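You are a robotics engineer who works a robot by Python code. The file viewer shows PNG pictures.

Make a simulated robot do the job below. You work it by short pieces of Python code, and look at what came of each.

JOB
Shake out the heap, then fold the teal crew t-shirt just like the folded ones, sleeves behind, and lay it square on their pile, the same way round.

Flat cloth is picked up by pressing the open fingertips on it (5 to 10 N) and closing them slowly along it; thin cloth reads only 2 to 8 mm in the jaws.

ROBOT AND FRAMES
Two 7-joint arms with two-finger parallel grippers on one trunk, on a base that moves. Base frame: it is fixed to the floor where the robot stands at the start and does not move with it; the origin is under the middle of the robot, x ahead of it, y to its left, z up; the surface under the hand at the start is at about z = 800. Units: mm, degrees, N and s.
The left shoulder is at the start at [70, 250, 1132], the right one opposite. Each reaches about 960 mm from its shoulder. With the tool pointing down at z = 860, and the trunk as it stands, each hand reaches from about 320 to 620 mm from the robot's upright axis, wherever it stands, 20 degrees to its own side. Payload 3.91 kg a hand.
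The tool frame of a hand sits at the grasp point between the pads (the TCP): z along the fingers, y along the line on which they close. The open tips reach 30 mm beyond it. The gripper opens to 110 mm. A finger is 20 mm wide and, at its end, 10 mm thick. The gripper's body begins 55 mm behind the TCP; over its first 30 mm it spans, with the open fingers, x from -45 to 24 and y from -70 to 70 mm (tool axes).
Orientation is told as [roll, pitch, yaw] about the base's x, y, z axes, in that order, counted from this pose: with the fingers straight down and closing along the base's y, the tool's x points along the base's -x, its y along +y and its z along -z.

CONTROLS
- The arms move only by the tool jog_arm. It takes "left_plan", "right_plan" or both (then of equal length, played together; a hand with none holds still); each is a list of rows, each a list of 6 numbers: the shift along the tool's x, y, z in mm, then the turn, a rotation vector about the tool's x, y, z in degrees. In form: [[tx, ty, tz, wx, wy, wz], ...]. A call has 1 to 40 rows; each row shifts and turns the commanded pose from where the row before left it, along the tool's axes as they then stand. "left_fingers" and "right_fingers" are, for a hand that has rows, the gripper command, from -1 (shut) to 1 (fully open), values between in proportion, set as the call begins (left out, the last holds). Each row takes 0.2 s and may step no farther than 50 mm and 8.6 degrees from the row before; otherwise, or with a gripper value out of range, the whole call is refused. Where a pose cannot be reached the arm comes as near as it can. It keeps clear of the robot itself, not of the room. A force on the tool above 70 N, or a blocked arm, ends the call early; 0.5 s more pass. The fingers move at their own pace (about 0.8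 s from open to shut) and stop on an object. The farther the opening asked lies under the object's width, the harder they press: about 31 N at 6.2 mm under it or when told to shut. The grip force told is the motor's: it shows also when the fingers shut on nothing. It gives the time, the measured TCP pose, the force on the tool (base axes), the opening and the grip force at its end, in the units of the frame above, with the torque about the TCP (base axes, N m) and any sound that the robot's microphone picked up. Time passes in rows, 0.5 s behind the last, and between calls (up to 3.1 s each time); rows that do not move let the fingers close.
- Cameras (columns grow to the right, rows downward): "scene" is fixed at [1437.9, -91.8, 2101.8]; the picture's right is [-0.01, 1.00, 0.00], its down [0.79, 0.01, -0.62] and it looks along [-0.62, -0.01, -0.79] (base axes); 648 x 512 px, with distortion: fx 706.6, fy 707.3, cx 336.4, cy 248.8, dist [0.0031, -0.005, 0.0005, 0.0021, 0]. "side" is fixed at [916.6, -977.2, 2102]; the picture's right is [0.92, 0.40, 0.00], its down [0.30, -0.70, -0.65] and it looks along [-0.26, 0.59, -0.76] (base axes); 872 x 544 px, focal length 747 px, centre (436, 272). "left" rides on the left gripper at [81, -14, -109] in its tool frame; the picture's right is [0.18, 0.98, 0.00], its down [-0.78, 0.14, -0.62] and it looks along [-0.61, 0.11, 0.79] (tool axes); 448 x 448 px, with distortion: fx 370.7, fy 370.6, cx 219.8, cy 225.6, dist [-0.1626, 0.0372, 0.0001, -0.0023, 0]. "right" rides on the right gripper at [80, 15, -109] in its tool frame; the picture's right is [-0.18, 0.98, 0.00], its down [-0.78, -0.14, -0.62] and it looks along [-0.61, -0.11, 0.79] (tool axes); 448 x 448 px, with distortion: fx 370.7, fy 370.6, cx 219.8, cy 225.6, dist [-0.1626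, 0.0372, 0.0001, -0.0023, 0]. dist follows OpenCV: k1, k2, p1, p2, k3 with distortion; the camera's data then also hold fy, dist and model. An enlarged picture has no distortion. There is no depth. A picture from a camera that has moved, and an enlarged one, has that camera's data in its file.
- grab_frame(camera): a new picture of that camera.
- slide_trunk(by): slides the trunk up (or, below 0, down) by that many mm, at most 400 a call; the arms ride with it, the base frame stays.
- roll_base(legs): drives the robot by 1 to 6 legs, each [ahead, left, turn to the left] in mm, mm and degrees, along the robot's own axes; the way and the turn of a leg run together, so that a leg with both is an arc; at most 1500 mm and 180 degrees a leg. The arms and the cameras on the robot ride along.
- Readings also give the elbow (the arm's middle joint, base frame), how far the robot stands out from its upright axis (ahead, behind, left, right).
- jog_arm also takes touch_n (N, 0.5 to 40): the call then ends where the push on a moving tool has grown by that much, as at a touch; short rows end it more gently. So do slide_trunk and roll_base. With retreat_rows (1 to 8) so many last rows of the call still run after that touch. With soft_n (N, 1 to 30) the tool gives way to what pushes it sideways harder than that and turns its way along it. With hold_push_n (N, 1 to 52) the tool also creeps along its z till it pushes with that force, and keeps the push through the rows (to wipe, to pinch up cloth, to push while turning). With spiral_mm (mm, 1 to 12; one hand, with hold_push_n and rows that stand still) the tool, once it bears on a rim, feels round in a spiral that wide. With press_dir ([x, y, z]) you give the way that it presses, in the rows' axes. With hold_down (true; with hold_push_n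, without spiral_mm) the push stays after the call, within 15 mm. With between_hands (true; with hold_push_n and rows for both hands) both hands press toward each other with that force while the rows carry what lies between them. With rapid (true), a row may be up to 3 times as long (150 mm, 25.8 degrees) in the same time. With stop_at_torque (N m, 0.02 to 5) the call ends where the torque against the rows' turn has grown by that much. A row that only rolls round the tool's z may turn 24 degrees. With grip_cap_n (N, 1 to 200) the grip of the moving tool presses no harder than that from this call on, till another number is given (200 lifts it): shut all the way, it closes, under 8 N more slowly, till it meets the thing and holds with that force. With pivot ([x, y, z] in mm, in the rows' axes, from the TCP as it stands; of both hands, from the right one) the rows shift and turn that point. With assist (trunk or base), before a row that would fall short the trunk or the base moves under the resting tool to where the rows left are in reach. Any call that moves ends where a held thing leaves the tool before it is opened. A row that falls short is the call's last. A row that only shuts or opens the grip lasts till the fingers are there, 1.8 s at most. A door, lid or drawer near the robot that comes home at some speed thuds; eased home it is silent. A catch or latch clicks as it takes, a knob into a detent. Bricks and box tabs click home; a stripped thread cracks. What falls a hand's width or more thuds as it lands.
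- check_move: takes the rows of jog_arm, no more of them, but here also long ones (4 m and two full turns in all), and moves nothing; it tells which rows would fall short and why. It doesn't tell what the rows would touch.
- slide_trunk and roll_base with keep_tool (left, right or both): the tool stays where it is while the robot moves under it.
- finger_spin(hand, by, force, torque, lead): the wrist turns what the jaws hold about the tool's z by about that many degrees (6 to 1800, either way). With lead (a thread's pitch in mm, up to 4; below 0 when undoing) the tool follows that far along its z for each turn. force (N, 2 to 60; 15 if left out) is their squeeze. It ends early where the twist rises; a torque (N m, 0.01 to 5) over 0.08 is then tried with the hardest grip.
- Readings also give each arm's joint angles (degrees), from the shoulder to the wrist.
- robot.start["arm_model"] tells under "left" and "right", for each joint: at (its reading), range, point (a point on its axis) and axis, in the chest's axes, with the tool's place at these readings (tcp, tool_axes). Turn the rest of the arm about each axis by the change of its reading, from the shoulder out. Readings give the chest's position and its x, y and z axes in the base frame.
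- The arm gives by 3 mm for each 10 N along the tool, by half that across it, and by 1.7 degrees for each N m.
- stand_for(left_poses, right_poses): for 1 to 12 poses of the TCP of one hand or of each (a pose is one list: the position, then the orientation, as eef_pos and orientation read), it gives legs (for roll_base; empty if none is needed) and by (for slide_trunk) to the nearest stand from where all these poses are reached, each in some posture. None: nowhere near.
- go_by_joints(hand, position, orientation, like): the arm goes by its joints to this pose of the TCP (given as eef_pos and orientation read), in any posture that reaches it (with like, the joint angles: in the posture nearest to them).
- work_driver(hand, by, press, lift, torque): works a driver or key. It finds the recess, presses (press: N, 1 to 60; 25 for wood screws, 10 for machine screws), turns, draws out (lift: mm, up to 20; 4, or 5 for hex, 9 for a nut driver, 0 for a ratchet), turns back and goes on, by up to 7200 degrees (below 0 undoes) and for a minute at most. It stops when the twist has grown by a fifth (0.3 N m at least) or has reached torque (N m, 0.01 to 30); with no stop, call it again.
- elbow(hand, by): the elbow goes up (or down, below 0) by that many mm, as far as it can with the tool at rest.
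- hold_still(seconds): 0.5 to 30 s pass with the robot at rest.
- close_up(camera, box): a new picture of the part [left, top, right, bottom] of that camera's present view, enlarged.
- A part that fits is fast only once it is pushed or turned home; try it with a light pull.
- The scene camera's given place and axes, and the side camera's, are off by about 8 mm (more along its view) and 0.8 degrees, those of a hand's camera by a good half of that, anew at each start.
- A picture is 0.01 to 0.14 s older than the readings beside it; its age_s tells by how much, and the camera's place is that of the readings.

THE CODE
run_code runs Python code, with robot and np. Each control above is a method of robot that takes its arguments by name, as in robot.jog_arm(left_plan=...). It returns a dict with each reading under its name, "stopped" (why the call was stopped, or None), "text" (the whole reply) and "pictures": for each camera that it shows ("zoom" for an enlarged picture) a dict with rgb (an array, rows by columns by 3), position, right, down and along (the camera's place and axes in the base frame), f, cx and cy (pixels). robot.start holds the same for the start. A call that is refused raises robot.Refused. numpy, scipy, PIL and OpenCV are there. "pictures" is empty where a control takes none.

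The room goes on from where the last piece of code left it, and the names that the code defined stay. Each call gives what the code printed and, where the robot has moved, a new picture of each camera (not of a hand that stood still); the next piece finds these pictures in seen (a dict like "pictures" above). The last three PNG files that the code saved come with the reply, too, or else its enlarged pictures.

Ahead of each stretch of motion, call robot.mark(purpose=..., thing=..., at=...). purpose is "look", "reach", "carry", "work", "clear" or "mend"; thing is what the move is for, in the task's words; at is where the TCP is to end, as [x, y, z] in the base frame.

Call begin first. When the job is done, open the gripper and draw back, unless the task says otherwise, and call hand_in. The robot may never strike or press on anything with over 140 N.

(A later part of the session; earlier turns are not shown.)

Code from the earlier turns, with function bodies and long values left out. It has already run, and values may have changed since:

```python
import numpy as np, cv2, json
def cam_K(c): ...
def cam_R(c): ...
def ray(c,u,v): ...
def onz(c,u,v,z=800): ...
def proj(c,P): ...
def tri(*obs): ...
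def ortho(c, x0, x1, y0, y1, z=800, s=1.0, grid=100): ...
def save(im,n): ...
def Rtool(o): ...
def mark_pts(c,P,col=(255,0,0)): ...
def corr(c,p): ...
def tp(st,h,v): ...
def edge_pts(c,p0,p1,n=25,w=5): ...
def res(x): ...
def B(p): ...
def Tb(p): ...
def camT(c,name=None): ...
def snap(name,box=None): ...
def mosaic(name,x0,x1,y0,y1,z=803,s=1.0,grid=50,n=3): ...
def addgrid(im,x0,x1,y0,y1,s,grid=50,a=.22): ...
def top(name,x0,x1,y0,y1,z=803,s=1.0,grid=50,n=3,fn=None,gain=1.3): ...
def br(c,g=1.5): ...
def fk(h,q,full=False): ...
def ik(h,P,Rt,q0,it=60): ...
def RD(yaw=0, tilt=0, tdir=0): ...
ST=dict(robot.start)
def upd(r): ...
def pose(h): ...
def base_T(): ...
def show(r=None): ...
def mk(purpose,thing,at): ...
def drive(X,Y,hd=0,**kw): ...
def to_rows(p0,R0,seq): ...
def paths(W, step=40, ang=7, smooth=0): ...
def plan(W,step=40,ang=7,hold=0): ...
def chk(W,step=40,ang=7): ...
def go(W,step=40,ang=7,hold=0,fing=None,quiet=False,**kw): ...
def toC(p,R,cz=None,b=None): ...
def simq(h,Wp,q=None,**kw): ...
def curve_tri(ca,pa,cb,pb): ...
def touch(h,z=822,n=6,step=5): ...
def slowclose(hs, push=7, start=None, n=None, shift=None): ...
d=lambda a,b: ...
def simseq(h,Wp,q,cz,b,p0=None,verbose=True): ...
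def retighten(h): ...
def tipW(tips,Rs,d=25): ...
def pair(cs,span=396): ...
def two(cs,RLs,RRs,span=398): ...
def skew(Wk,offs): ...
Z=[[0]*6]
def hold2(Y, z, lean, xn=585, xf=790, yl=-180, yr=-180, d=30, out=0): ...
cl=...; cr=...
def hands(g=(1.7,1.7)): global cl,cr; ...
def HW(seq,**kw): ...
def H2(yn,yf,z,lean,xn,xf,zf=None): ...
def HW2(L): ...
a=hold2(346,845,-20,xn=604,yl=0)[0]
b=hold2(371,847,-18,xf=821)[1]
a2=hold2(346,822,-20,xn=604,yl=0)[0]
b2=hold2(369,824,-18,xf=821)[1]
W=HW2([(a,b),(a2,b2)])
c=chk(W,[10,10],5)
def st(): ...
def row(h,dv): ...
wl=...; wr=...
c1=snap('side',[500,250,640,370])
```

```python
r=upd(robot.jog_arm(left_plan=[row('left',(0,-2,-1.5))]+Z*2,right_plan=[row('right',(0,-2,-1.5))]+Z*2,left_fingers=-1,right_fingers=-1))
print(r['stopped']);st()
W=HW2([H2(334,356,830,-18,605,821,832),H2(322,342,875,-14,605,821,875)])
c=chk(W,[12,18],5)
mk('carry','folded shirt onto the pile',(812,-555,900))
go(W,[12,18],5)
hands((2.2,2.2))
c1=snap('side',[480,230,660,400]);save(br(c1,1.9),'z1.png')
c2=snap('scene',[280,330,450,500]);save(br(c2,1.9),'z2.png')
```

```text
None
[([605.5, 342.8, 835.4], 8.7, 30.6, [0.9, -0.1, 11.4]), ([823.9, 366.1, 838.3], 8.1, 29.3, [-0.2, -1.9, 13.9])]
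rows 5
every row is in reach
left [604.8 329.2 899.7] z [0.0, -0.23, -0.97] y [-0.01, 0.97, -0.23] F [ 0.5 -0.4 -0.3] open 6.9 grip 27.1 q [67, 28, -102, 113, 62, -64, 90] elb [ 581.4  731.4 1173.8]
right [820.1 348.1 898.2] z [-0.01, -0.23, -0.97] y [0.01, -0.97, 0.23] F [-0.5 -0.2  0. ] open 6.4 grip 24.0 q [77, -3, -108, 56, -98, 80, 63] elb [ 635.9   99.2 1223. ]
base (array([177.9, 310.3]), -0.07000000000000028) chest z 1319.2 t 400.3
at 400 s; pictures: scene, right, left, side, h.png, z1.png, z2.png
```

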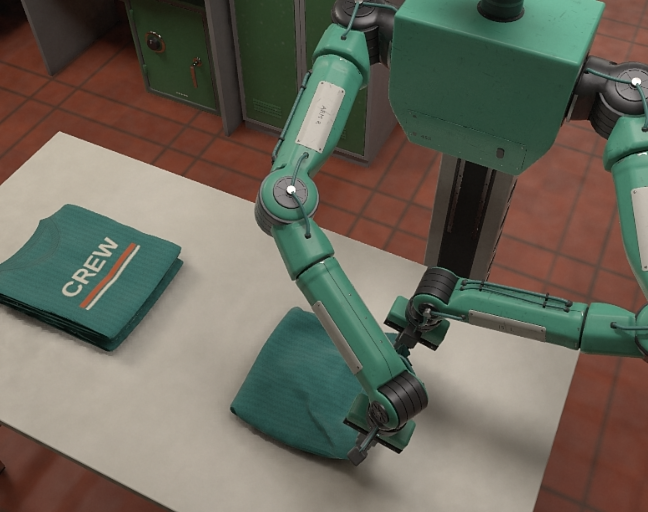

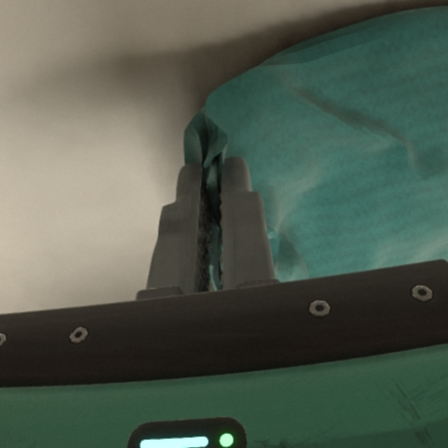

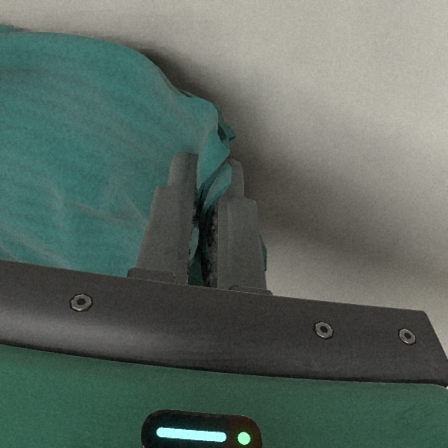

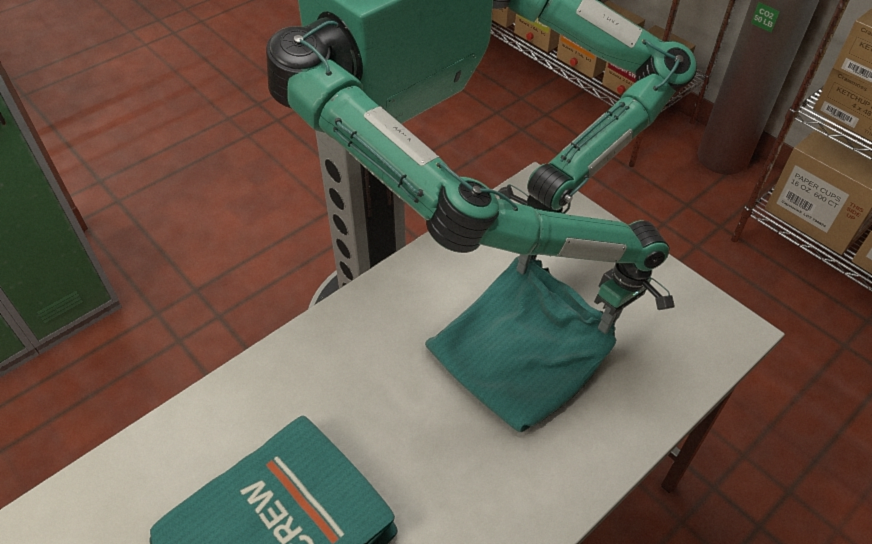

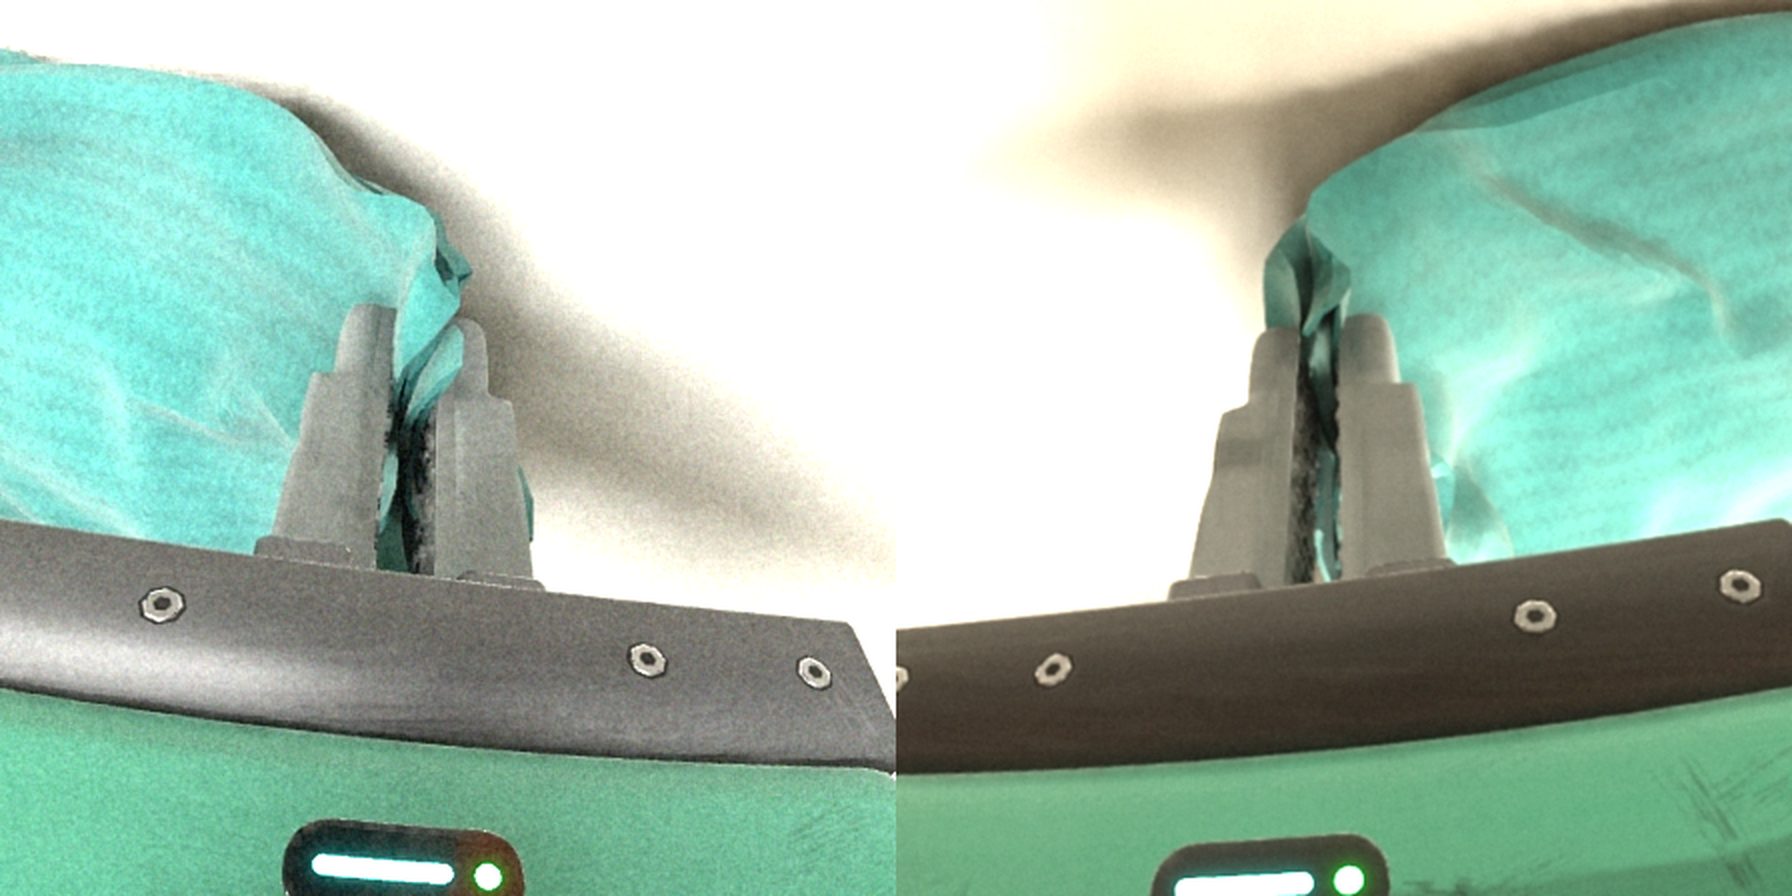

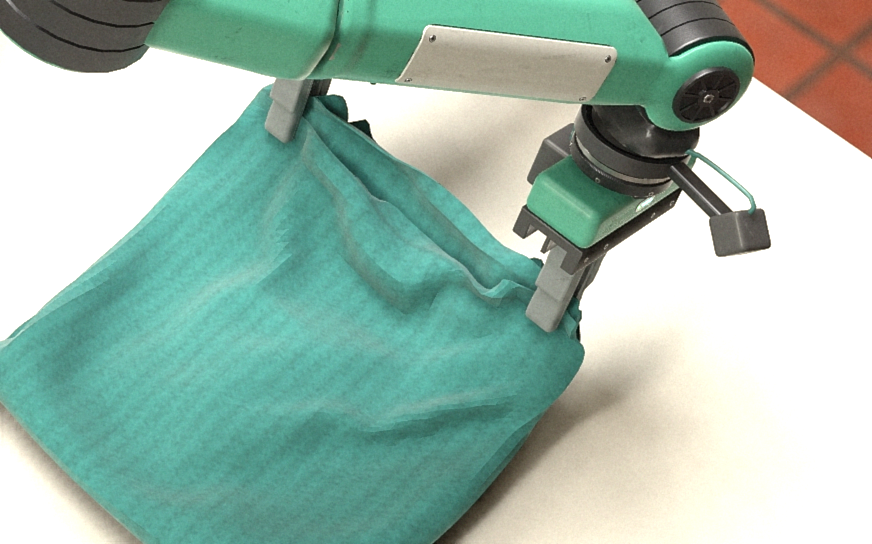

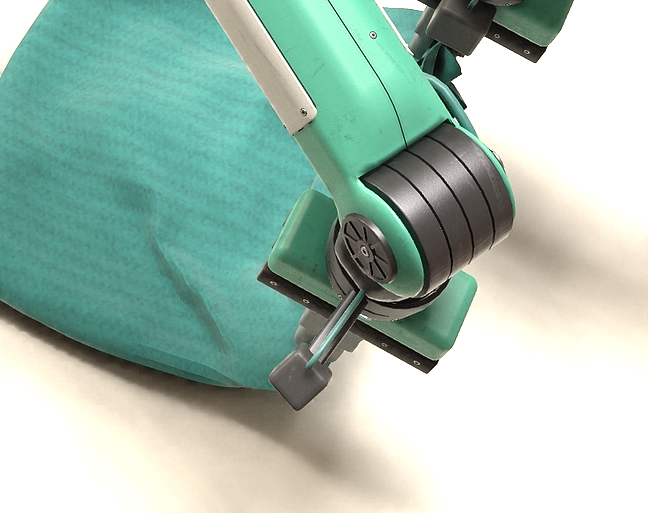

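```python
W=HW2([H2(308,324,960,-10,604,821,963),H2(298,308,1050,-5,604,821,1058),H2(295,298,1130,0,603,821,1144),H2(295,295,1190,0,603,821,1208)])
c=chk(W,[22,24,20,18],5)
if 'every row' in c['text']:
    go(W,[22,24,20,18],5,hold=2)
    hands((1.8,1.8))
    c1=snap('side',[440,120,700,400]);save(br(c1,1.7),'z1.png')
    c2=snap('scene',[250,230,500,480]);save(br(c2,1.7),'z2.png')
```

```text
rows 19
every row is in reach
left [ 602.6  294.6 1219. ] z [-0.0, 0.0, -1.0] y [0.0, 1.0, 0.0] F [ 0.4 -0.1 -0.8] open 6.9 grip 26.7 q [97, 17, -82, 115, 100, -96, 99] elb [ 634.2  659.9 1369. ]
right [ 818.6  294.  1238.2] z [0.01, -0.0, -1.0] y [0.0, -1.0, 0.0] F [-0.4  0.1  0.1] open 6.2 grip 24.1 q [101, 16, -89, 79, -81, 95, 64] elb [ 631.3  -27.2 1392.9]
base (array([177.9, 310.3]), -0.07000000000000028) chest z 1317.9 t 405.7
at 406 s; pictures: scene, right, left, side, h.png, z1.png, z2.png
```

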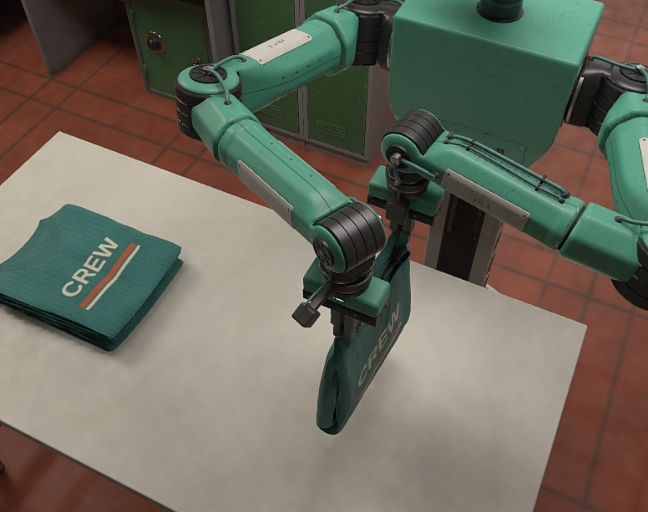

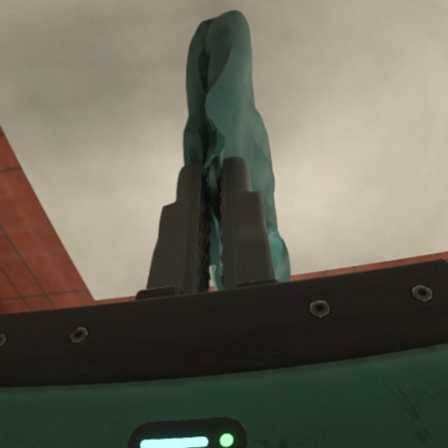

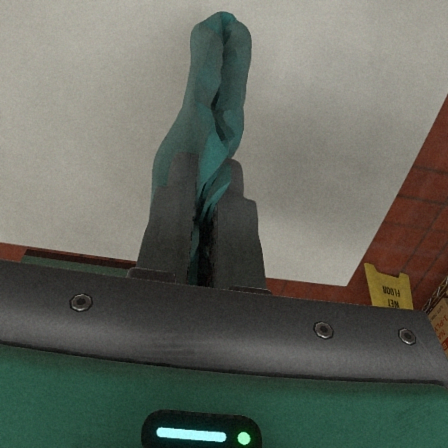

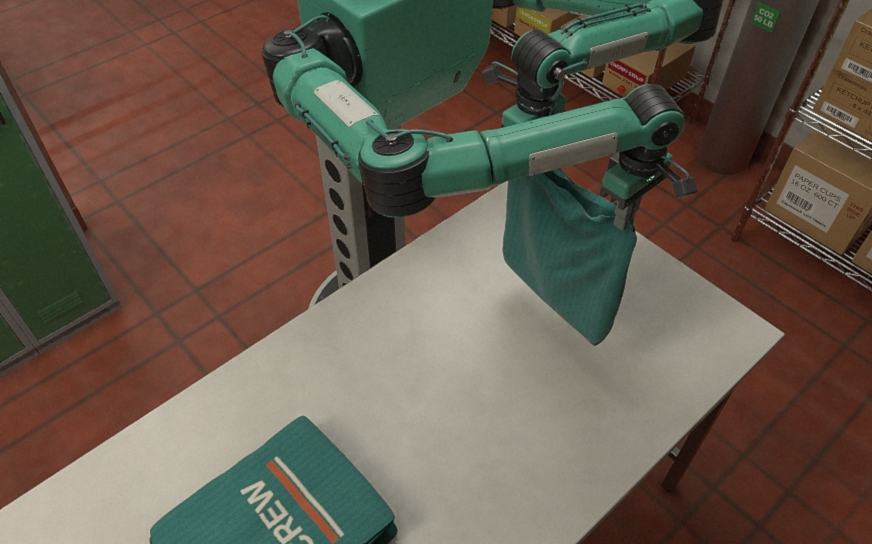

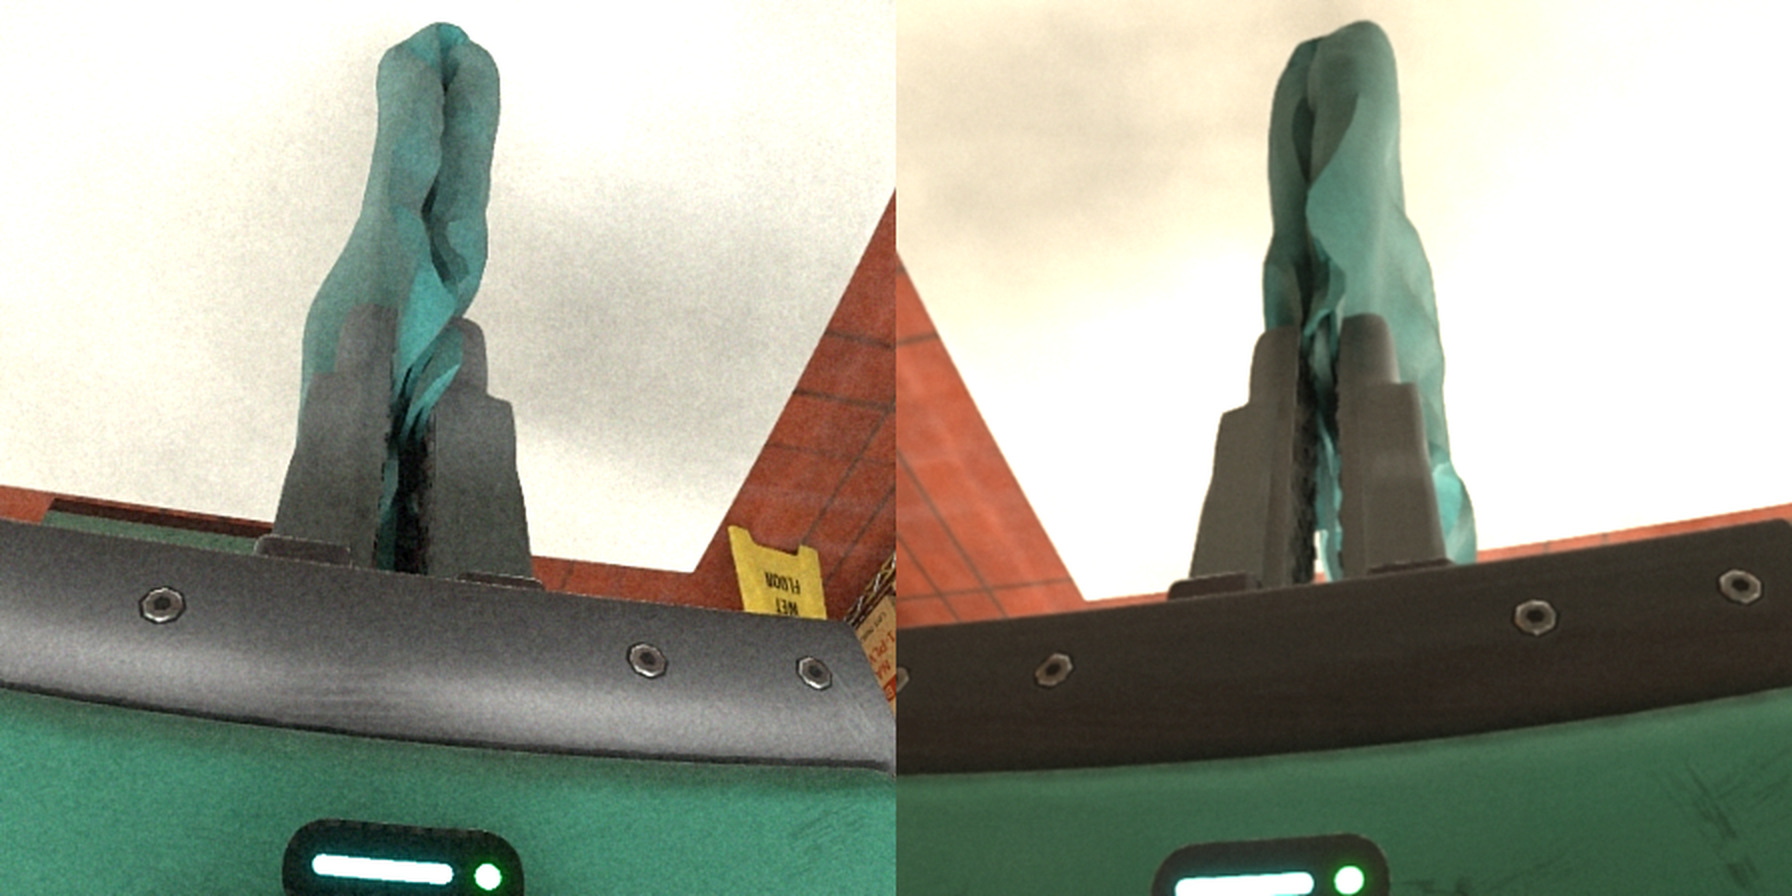

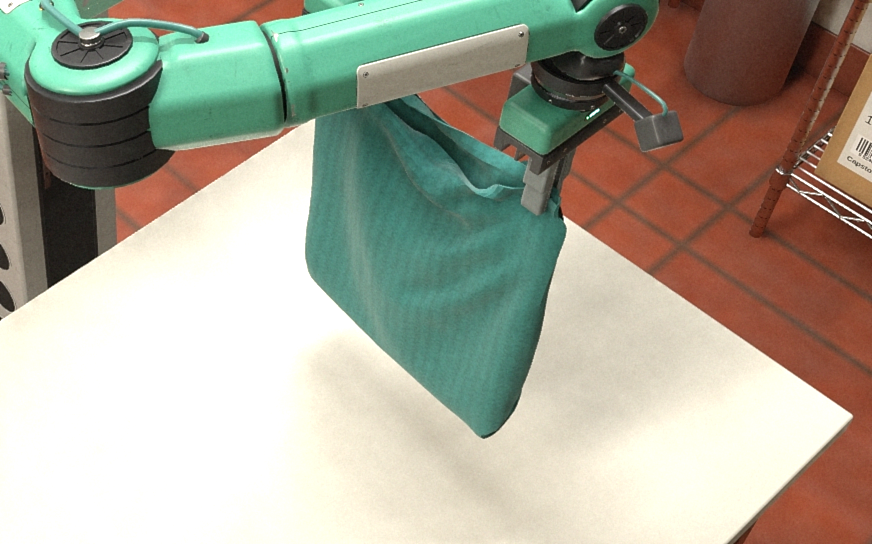

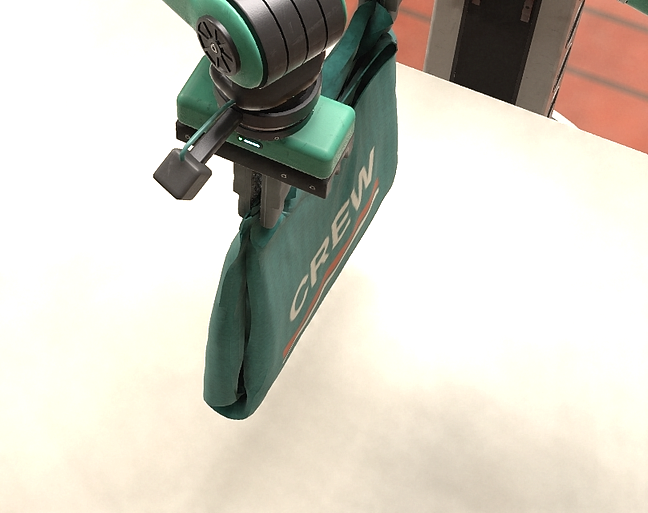

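```python
def onY(c,u,v,Y):
    r=ray(c,u,v);o=np.array(c['position'],float);return o+r*(Y-o[1])/r[1]
for n,uv in [('near bottom',(311,275)),('mid',(395,358)),('far bottom',(484,437)),('far side',(519,398)),('far top',(566,228)),('near side',(305,255)),('near top',(316,120))]:
    print(n,onY(c1,*uv,290))
print('far',tri((c1,486,437),(c2,236,419),(cr,222,13)))
print('near',tri((c1,309,270),(cl,220,11)))
cs=snap('scene')
for uv in [(50,77),(130,100),(225,135),(370,163),(0,465)]: print(uv,onz(cs,*uv,0))
seq3=[(-205,1150,0,597,815),(-300,1120,12,597,815),(-420,1020,30,597,815),(-500,890,45,597,815),(-540,930,40,597,815)]
W=HW(seq3)
for b in [(178,-400,0),(178,-430,0)]:
    print(b)
    for h in ('left','right'):
        p0=pose(h);p0=(p0[0]+[0,b[1]-310,0],p0[1])
        simseq(h,W[h],ST[h+'_joint angles'],1320,b,p0)
```

```text
near bottom [579.  290.  901.9]
mid [706.4 290.  878.1]
far bottom [831.3 290.  867.4]
far side [855.1 290.  960.5]
far top [ 849.1  290.  1198.9]
near side [567.5 290.  925. ]
near top [ 562.7  290.  1120.7]
far (array([841.4, 282.3, 886.6]), [3.8, 3.6, 6.7])
near (array([572.2, 292.1, 902.6]), [1.1, 1.1])
(50, 77) [ -573.5 -1879.6     0. ]
(130, 100) [ -600.1 -1436.9     0. ]
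(225, 135) [-585.9 -919.1    0. ]
(370, 163) [-703.8 -273.6    0. ]
(0, 465) [1001.4 -761.3    0. ]
(178, -400, 0)
   left [ 597. -205. 1180.] [91, 52, -83, 131, 96, -96, 79] 
   left [ 597.  -306.2 1149.3] [92, 29, -90, 123, 93, -102, 95] 
   left [ 597. -435. 1046.] [85, 0, -102, 99, 89, -108, 101] 
   left [ 597.  -521.2  911.2] [71, -22, -115, 64, 82, -112, 92] 
   left [ 597.  -559.3  953. ] [71, -22, -106, 66, 79, -114, 92] SHORT 6
   right [ 815. -205. 1180.] [96, -15, -92, 47, -83, 91, 62] 
   right [ 815.  -306.2 1149.3] [91, 7, -89, 73, -84, 80, 66] 
   right [ 815. -435. 1046.] [76, 29, -86, 86, -84, 62, 52] 
   right [ 815.  -521.2  911.2] [57, 36, -78, 76, -70, 52, 20] 
   right [ 815.  -559.3  953. ] [62, 41, -80, 81, -73, 56, 25] 
(178, -430, 0)
   left [ 597. -205. 1180.] [91, 57, -82, 131, 96, -96, 75] 
   left [ 597.  -306.2 1149.3] [91, 33, -89, 126, 93, -103, 92] 
   left [ 597. -435. 1046.] [85, 4, -102, 104, 88, -109, 101] 
   left [ 597.  -521.2  911.2] [72, -18, -116, 71, 83, -111, 94] 
   left [ 597.  -559.3  953. ] [75, -20, -111, 71, 85, -111, 94] 
   right [ 815. -205. 1180.] [96, -21, -92, 38, -83, 92, 60] 
   right [ 815.  -306.2 1149.3] [91, 2, -89, 69, -84, 80, 66] 
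   right [ 815. -435. 1046.] [76, 26, -86, 84, -85, 62, 54] 
   right [ 815.  -521.2  911.2] [57, 34, -79, 76, -72, 51, 23] 
   right [ 815.  -559.3  953. ] [63, 39, -81, 81, -75, 55, 28]
at 406 s; pictures: none, as the robot has not moved
```

```python
r=drive(174,-180,0);print(r['stopped'],base_T(),pose('left')[0],pose('right')[0]);st()
if not r['stopped']:
    r=drive(174,-400,0,keep_tool='both');show(r)
hands((1.6,1.6))
top('scene',480,920,-640,-100,855,1.8,grid=20,fn='t2.png',gain=1.6)
```

```text
None (array([ 174.6, -178.8]), 0.129999999999999) [ 600.1 -188.9 1219.4] [ 816.  -187.6 1238. ]
[([600.1, -188.9, 1219.4], 6.9, 26.6, [0.6, -0.1, -0.9]), ([816.0, -187.6, 1238.0], 6.2, 23.8, [-0.4, 0.1, 0.1])]
left [ 599.8 -187.2 1218.8] z [-0.0, -0.0, -1.0] y [-0.0, 1.0, -0.0] F [ 0.4 -0.2 -0.8] open 6.9 grip 27.4 q [95, 53, -78, 130, 102, -100, 78] elb [ 499.1  161.7 1343.9]
right [ 815.6 -185.6 1237.9] z [0.01, -0.0, -1.0] y [0.01, -1.0, 0.0] F [-0.4  0.1  0.2] open 6.2 grip 24.0 q [101, -18, -89, 42, -81, 96, 61] elb [ 613.5 -500.1 1390.1]
base (array([ 175.5, -396.6]), 0.5300000000000011) chest z 1317.8 t 414.8
at 415 s; pictures: scene, right, left, side, h.png, t2.png
```

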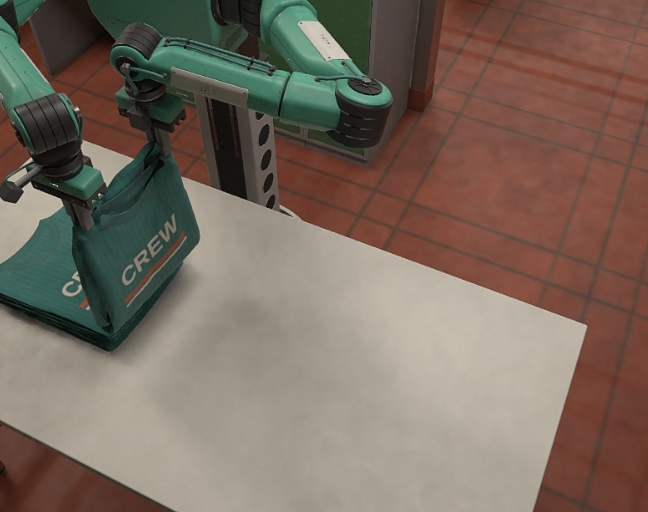

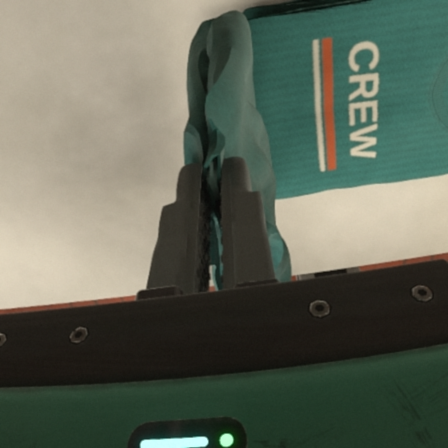

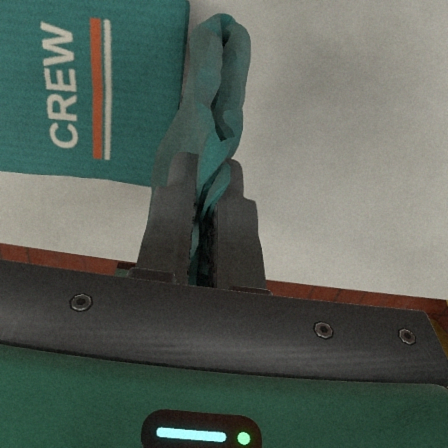

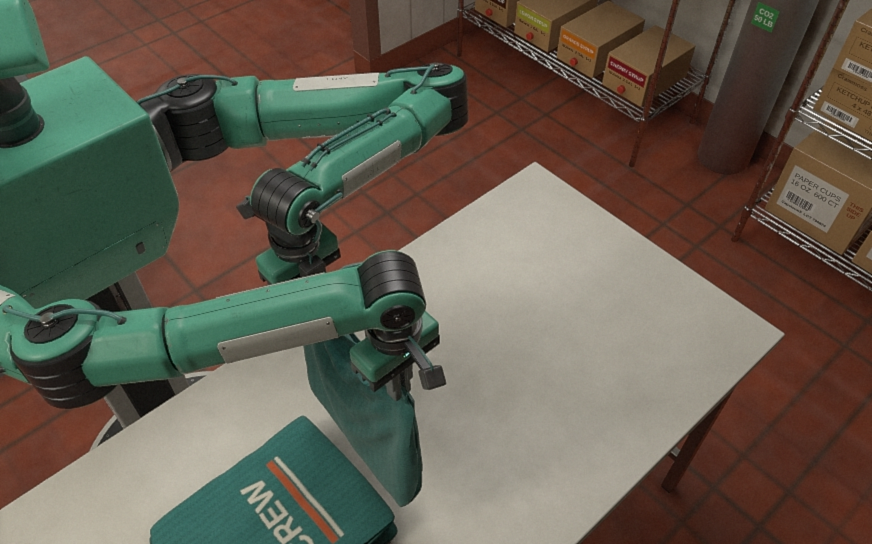

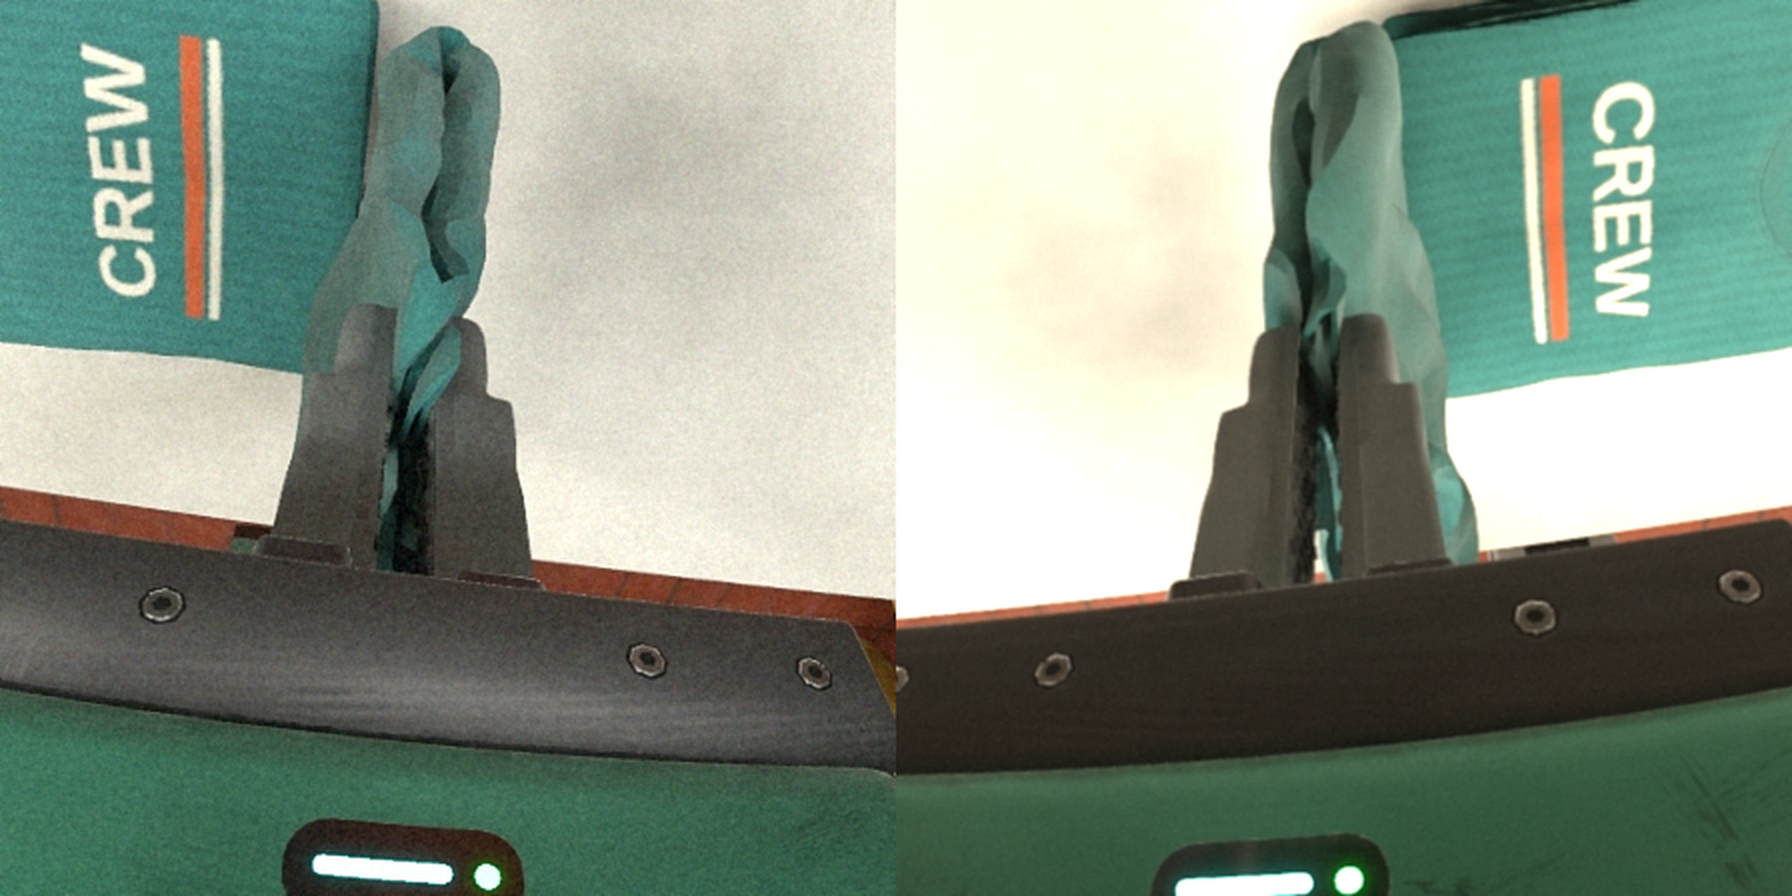

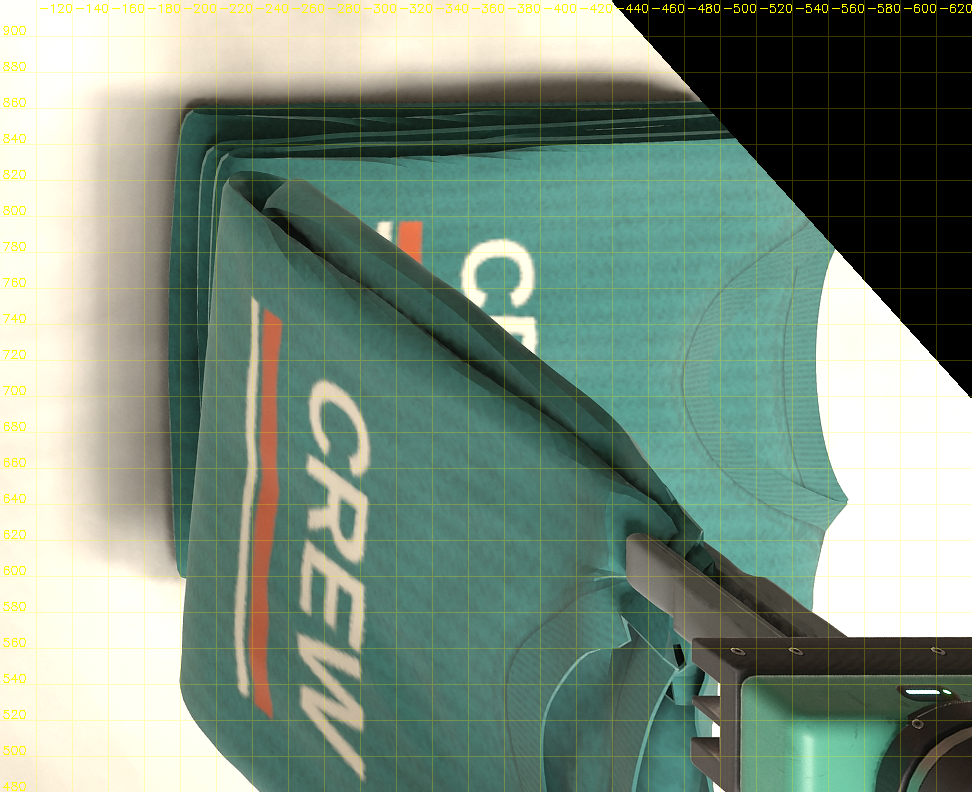

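```python
c2=snap('scene',[40,120,240,360]);save(br(c2,1.7),'z2.png')
c1=snap('side',[240,330,460,544]);save(br(c1,1.7),'z1.png')
# pile stripe (orange) ends
print('W end',tri((cl,95,18.5),(cr,331.5,169.5)),onz(cl,95,18.5,855),onz(cr,331.5,169.5,855))
print('C end',tri((cl,97,159),(cr,327.5,38)),onz(cl,97,159,855),onz(cr,327.5,38,855))
print('far corner',onz(cr,250,19,855),'near edge far',onz(cl,0,172,855),onz(cl,150,186,855),'near',onz(cr,277,198,855),onz(cr,447,174,855))
print('fold edge',onz(cl,189,2,850),onz(cl,180,105,850))
```

```text
W end (array([ 603.3, -326.1,  862.5]), [6.3, 6.3]) [ 604.6 -334.7  855. ] [ 600.1 -321.5  855. ]
C end (array([ 793.2, -324. ,  858.4]), [5.1, 5.1]) [ 795.7 -330.2  855. ] [ 793.  -319.6  855. ]
far corner [ 829.1 -225.5  855. ] near edge far [ 842.2 -483.6  855. ] [ 828.5 -250.3  855. ] near [ 561.8 -234.   855. ] [ 563.5 -514.8  855. ]
fold edge [ 570.3 -227.2  850. ] [ 698.  -221.2  850. ]
at 415 s; pictures: z2.png, z1.png
```

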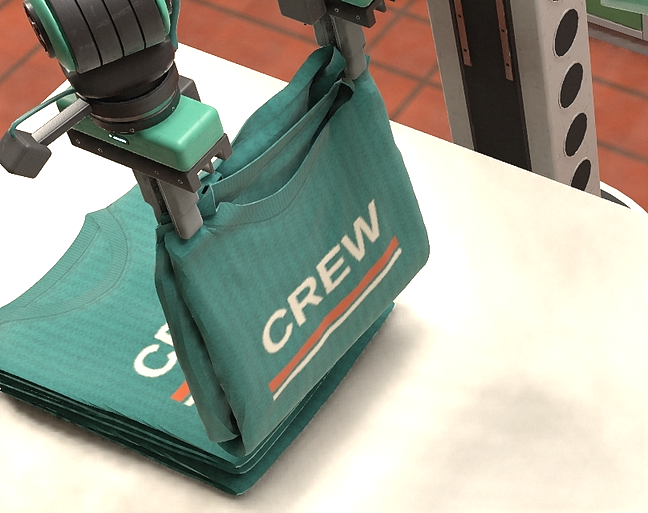

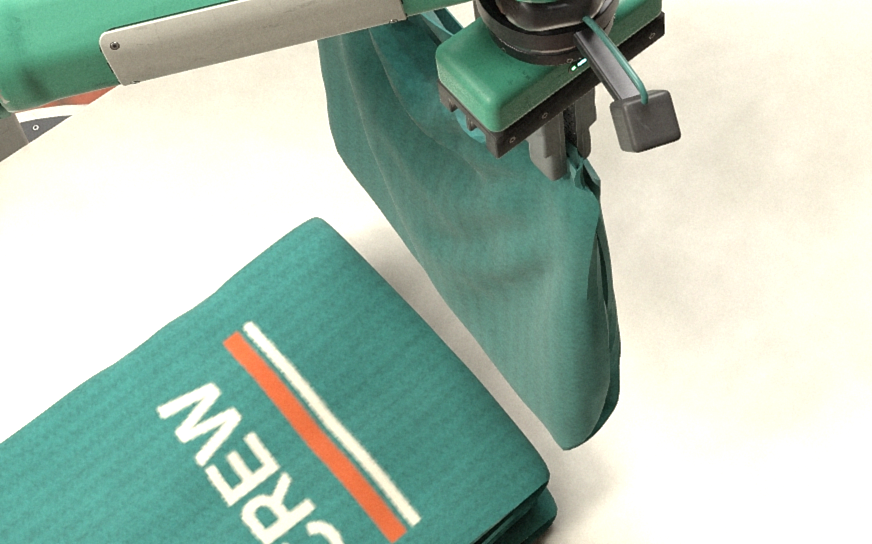

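```python
for n,uv in [('stripe C',(271,385)),('stripe W',(396,241)),('bottom far',(245,456)),('bottom near',(428,257)),('near side',(415,185)),('tipR',(187,238)),('tipL',(353,80)),('collar bottom',(272,217))]:
    print(n,onY(c2,*uv,-177))
for n,uv in [('bottom near',(340,158)),('bottom mid',(440,300)),('bottom far',(567,449)),('far side',(608,390)),('far side2',(603,250))]:
    print(n,onY(c1,*uv,-195))
print(tri((c1,570,449),(c2,238,457)),tri((c1,338,155),(c2,425,262)))
```

```text
stripe C [ 800.6 -177.   978.5]
stripe W [ 600.4 -177.   967.1]
bottom far [ 854.9 -177.   937.1]
bottom near [ 560.  -177.   899.1]
near side [ 556.  -177.  1004.8]
tipR [ 824.7 -177.  1206.8]
tipL [ 605.3 -177.  1187. ]
collar bottom [ 738.4 -177.  1143.4]
bottom near [ 552.5 -195.   879.8]
bottom mid [ 664.3 -195.   818.7]
bottom far [ 808.  -195.   805.1]
far side [ 856.1 -195.   984.7]
far side2 [ 856.2 -195.  1166. ]
(array([ 836.7, -213. ,  885.6]), [0.4, 0.4]) (array([ 546.7, -192.8,  871. ]), [1.9, 1.9])
at 415 s; pictures: none, as the robot has not moved
```

```python
L=[H2(-215,-212,1178,0,598,814,1196),H2(-222,-220,1152,2,598,814,1170),H2(-262,-266,1120,9,598,814,1134),H2(-322,-330,1072,17,598,814,1082),H2(-388,-400,1010,26,598,814,1016),H2(-448,-464,950,34,598,814,953)]
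W=HW2(L)
c=chk(W,[10,12,18,20,20,20],5)
if 'every row' in c['text']:
    go(W,[10,12,18,20,20,20],5)
    hands((1.6,1.6))
    top('scene',480,920,-640,-140,880,2,grid=20,fn='t2.png',gain=1.6)
    c1=snap('side',[130,330,460,544]);save(br(c1,1.7),'z1.png')
```

```text
rows 26
every row is in reach
left [ 597.8 -465.8  974.5] z [-0.0, 0.56, -0.83] y [0.0, 0.83, 0.56] F [ 0.3  0.3 -0.5] open 6.7 grip 25.9 q [86, -10, -114, 89, 91, -101, 100] elb [ 634.2 -232.1 1280. ]
right [ 813.6 -482.7  977.6] z [0.0, 0.56, -0.83] y [0.0, -0.83, -0.56] F [0.2 0.8 1.3] open 6.2 grip 24.1 q [69, 35, -85, 86, -82, 56, 42] elb [ 563.4 -860.  1196.9]
base (array([ 175.5, -396.6]), 0.5300000000000011) chest z 1318.1 t 421.7
at 422 s; pictures: scene, right, left, side, h.png, t2.png, z1.png
```

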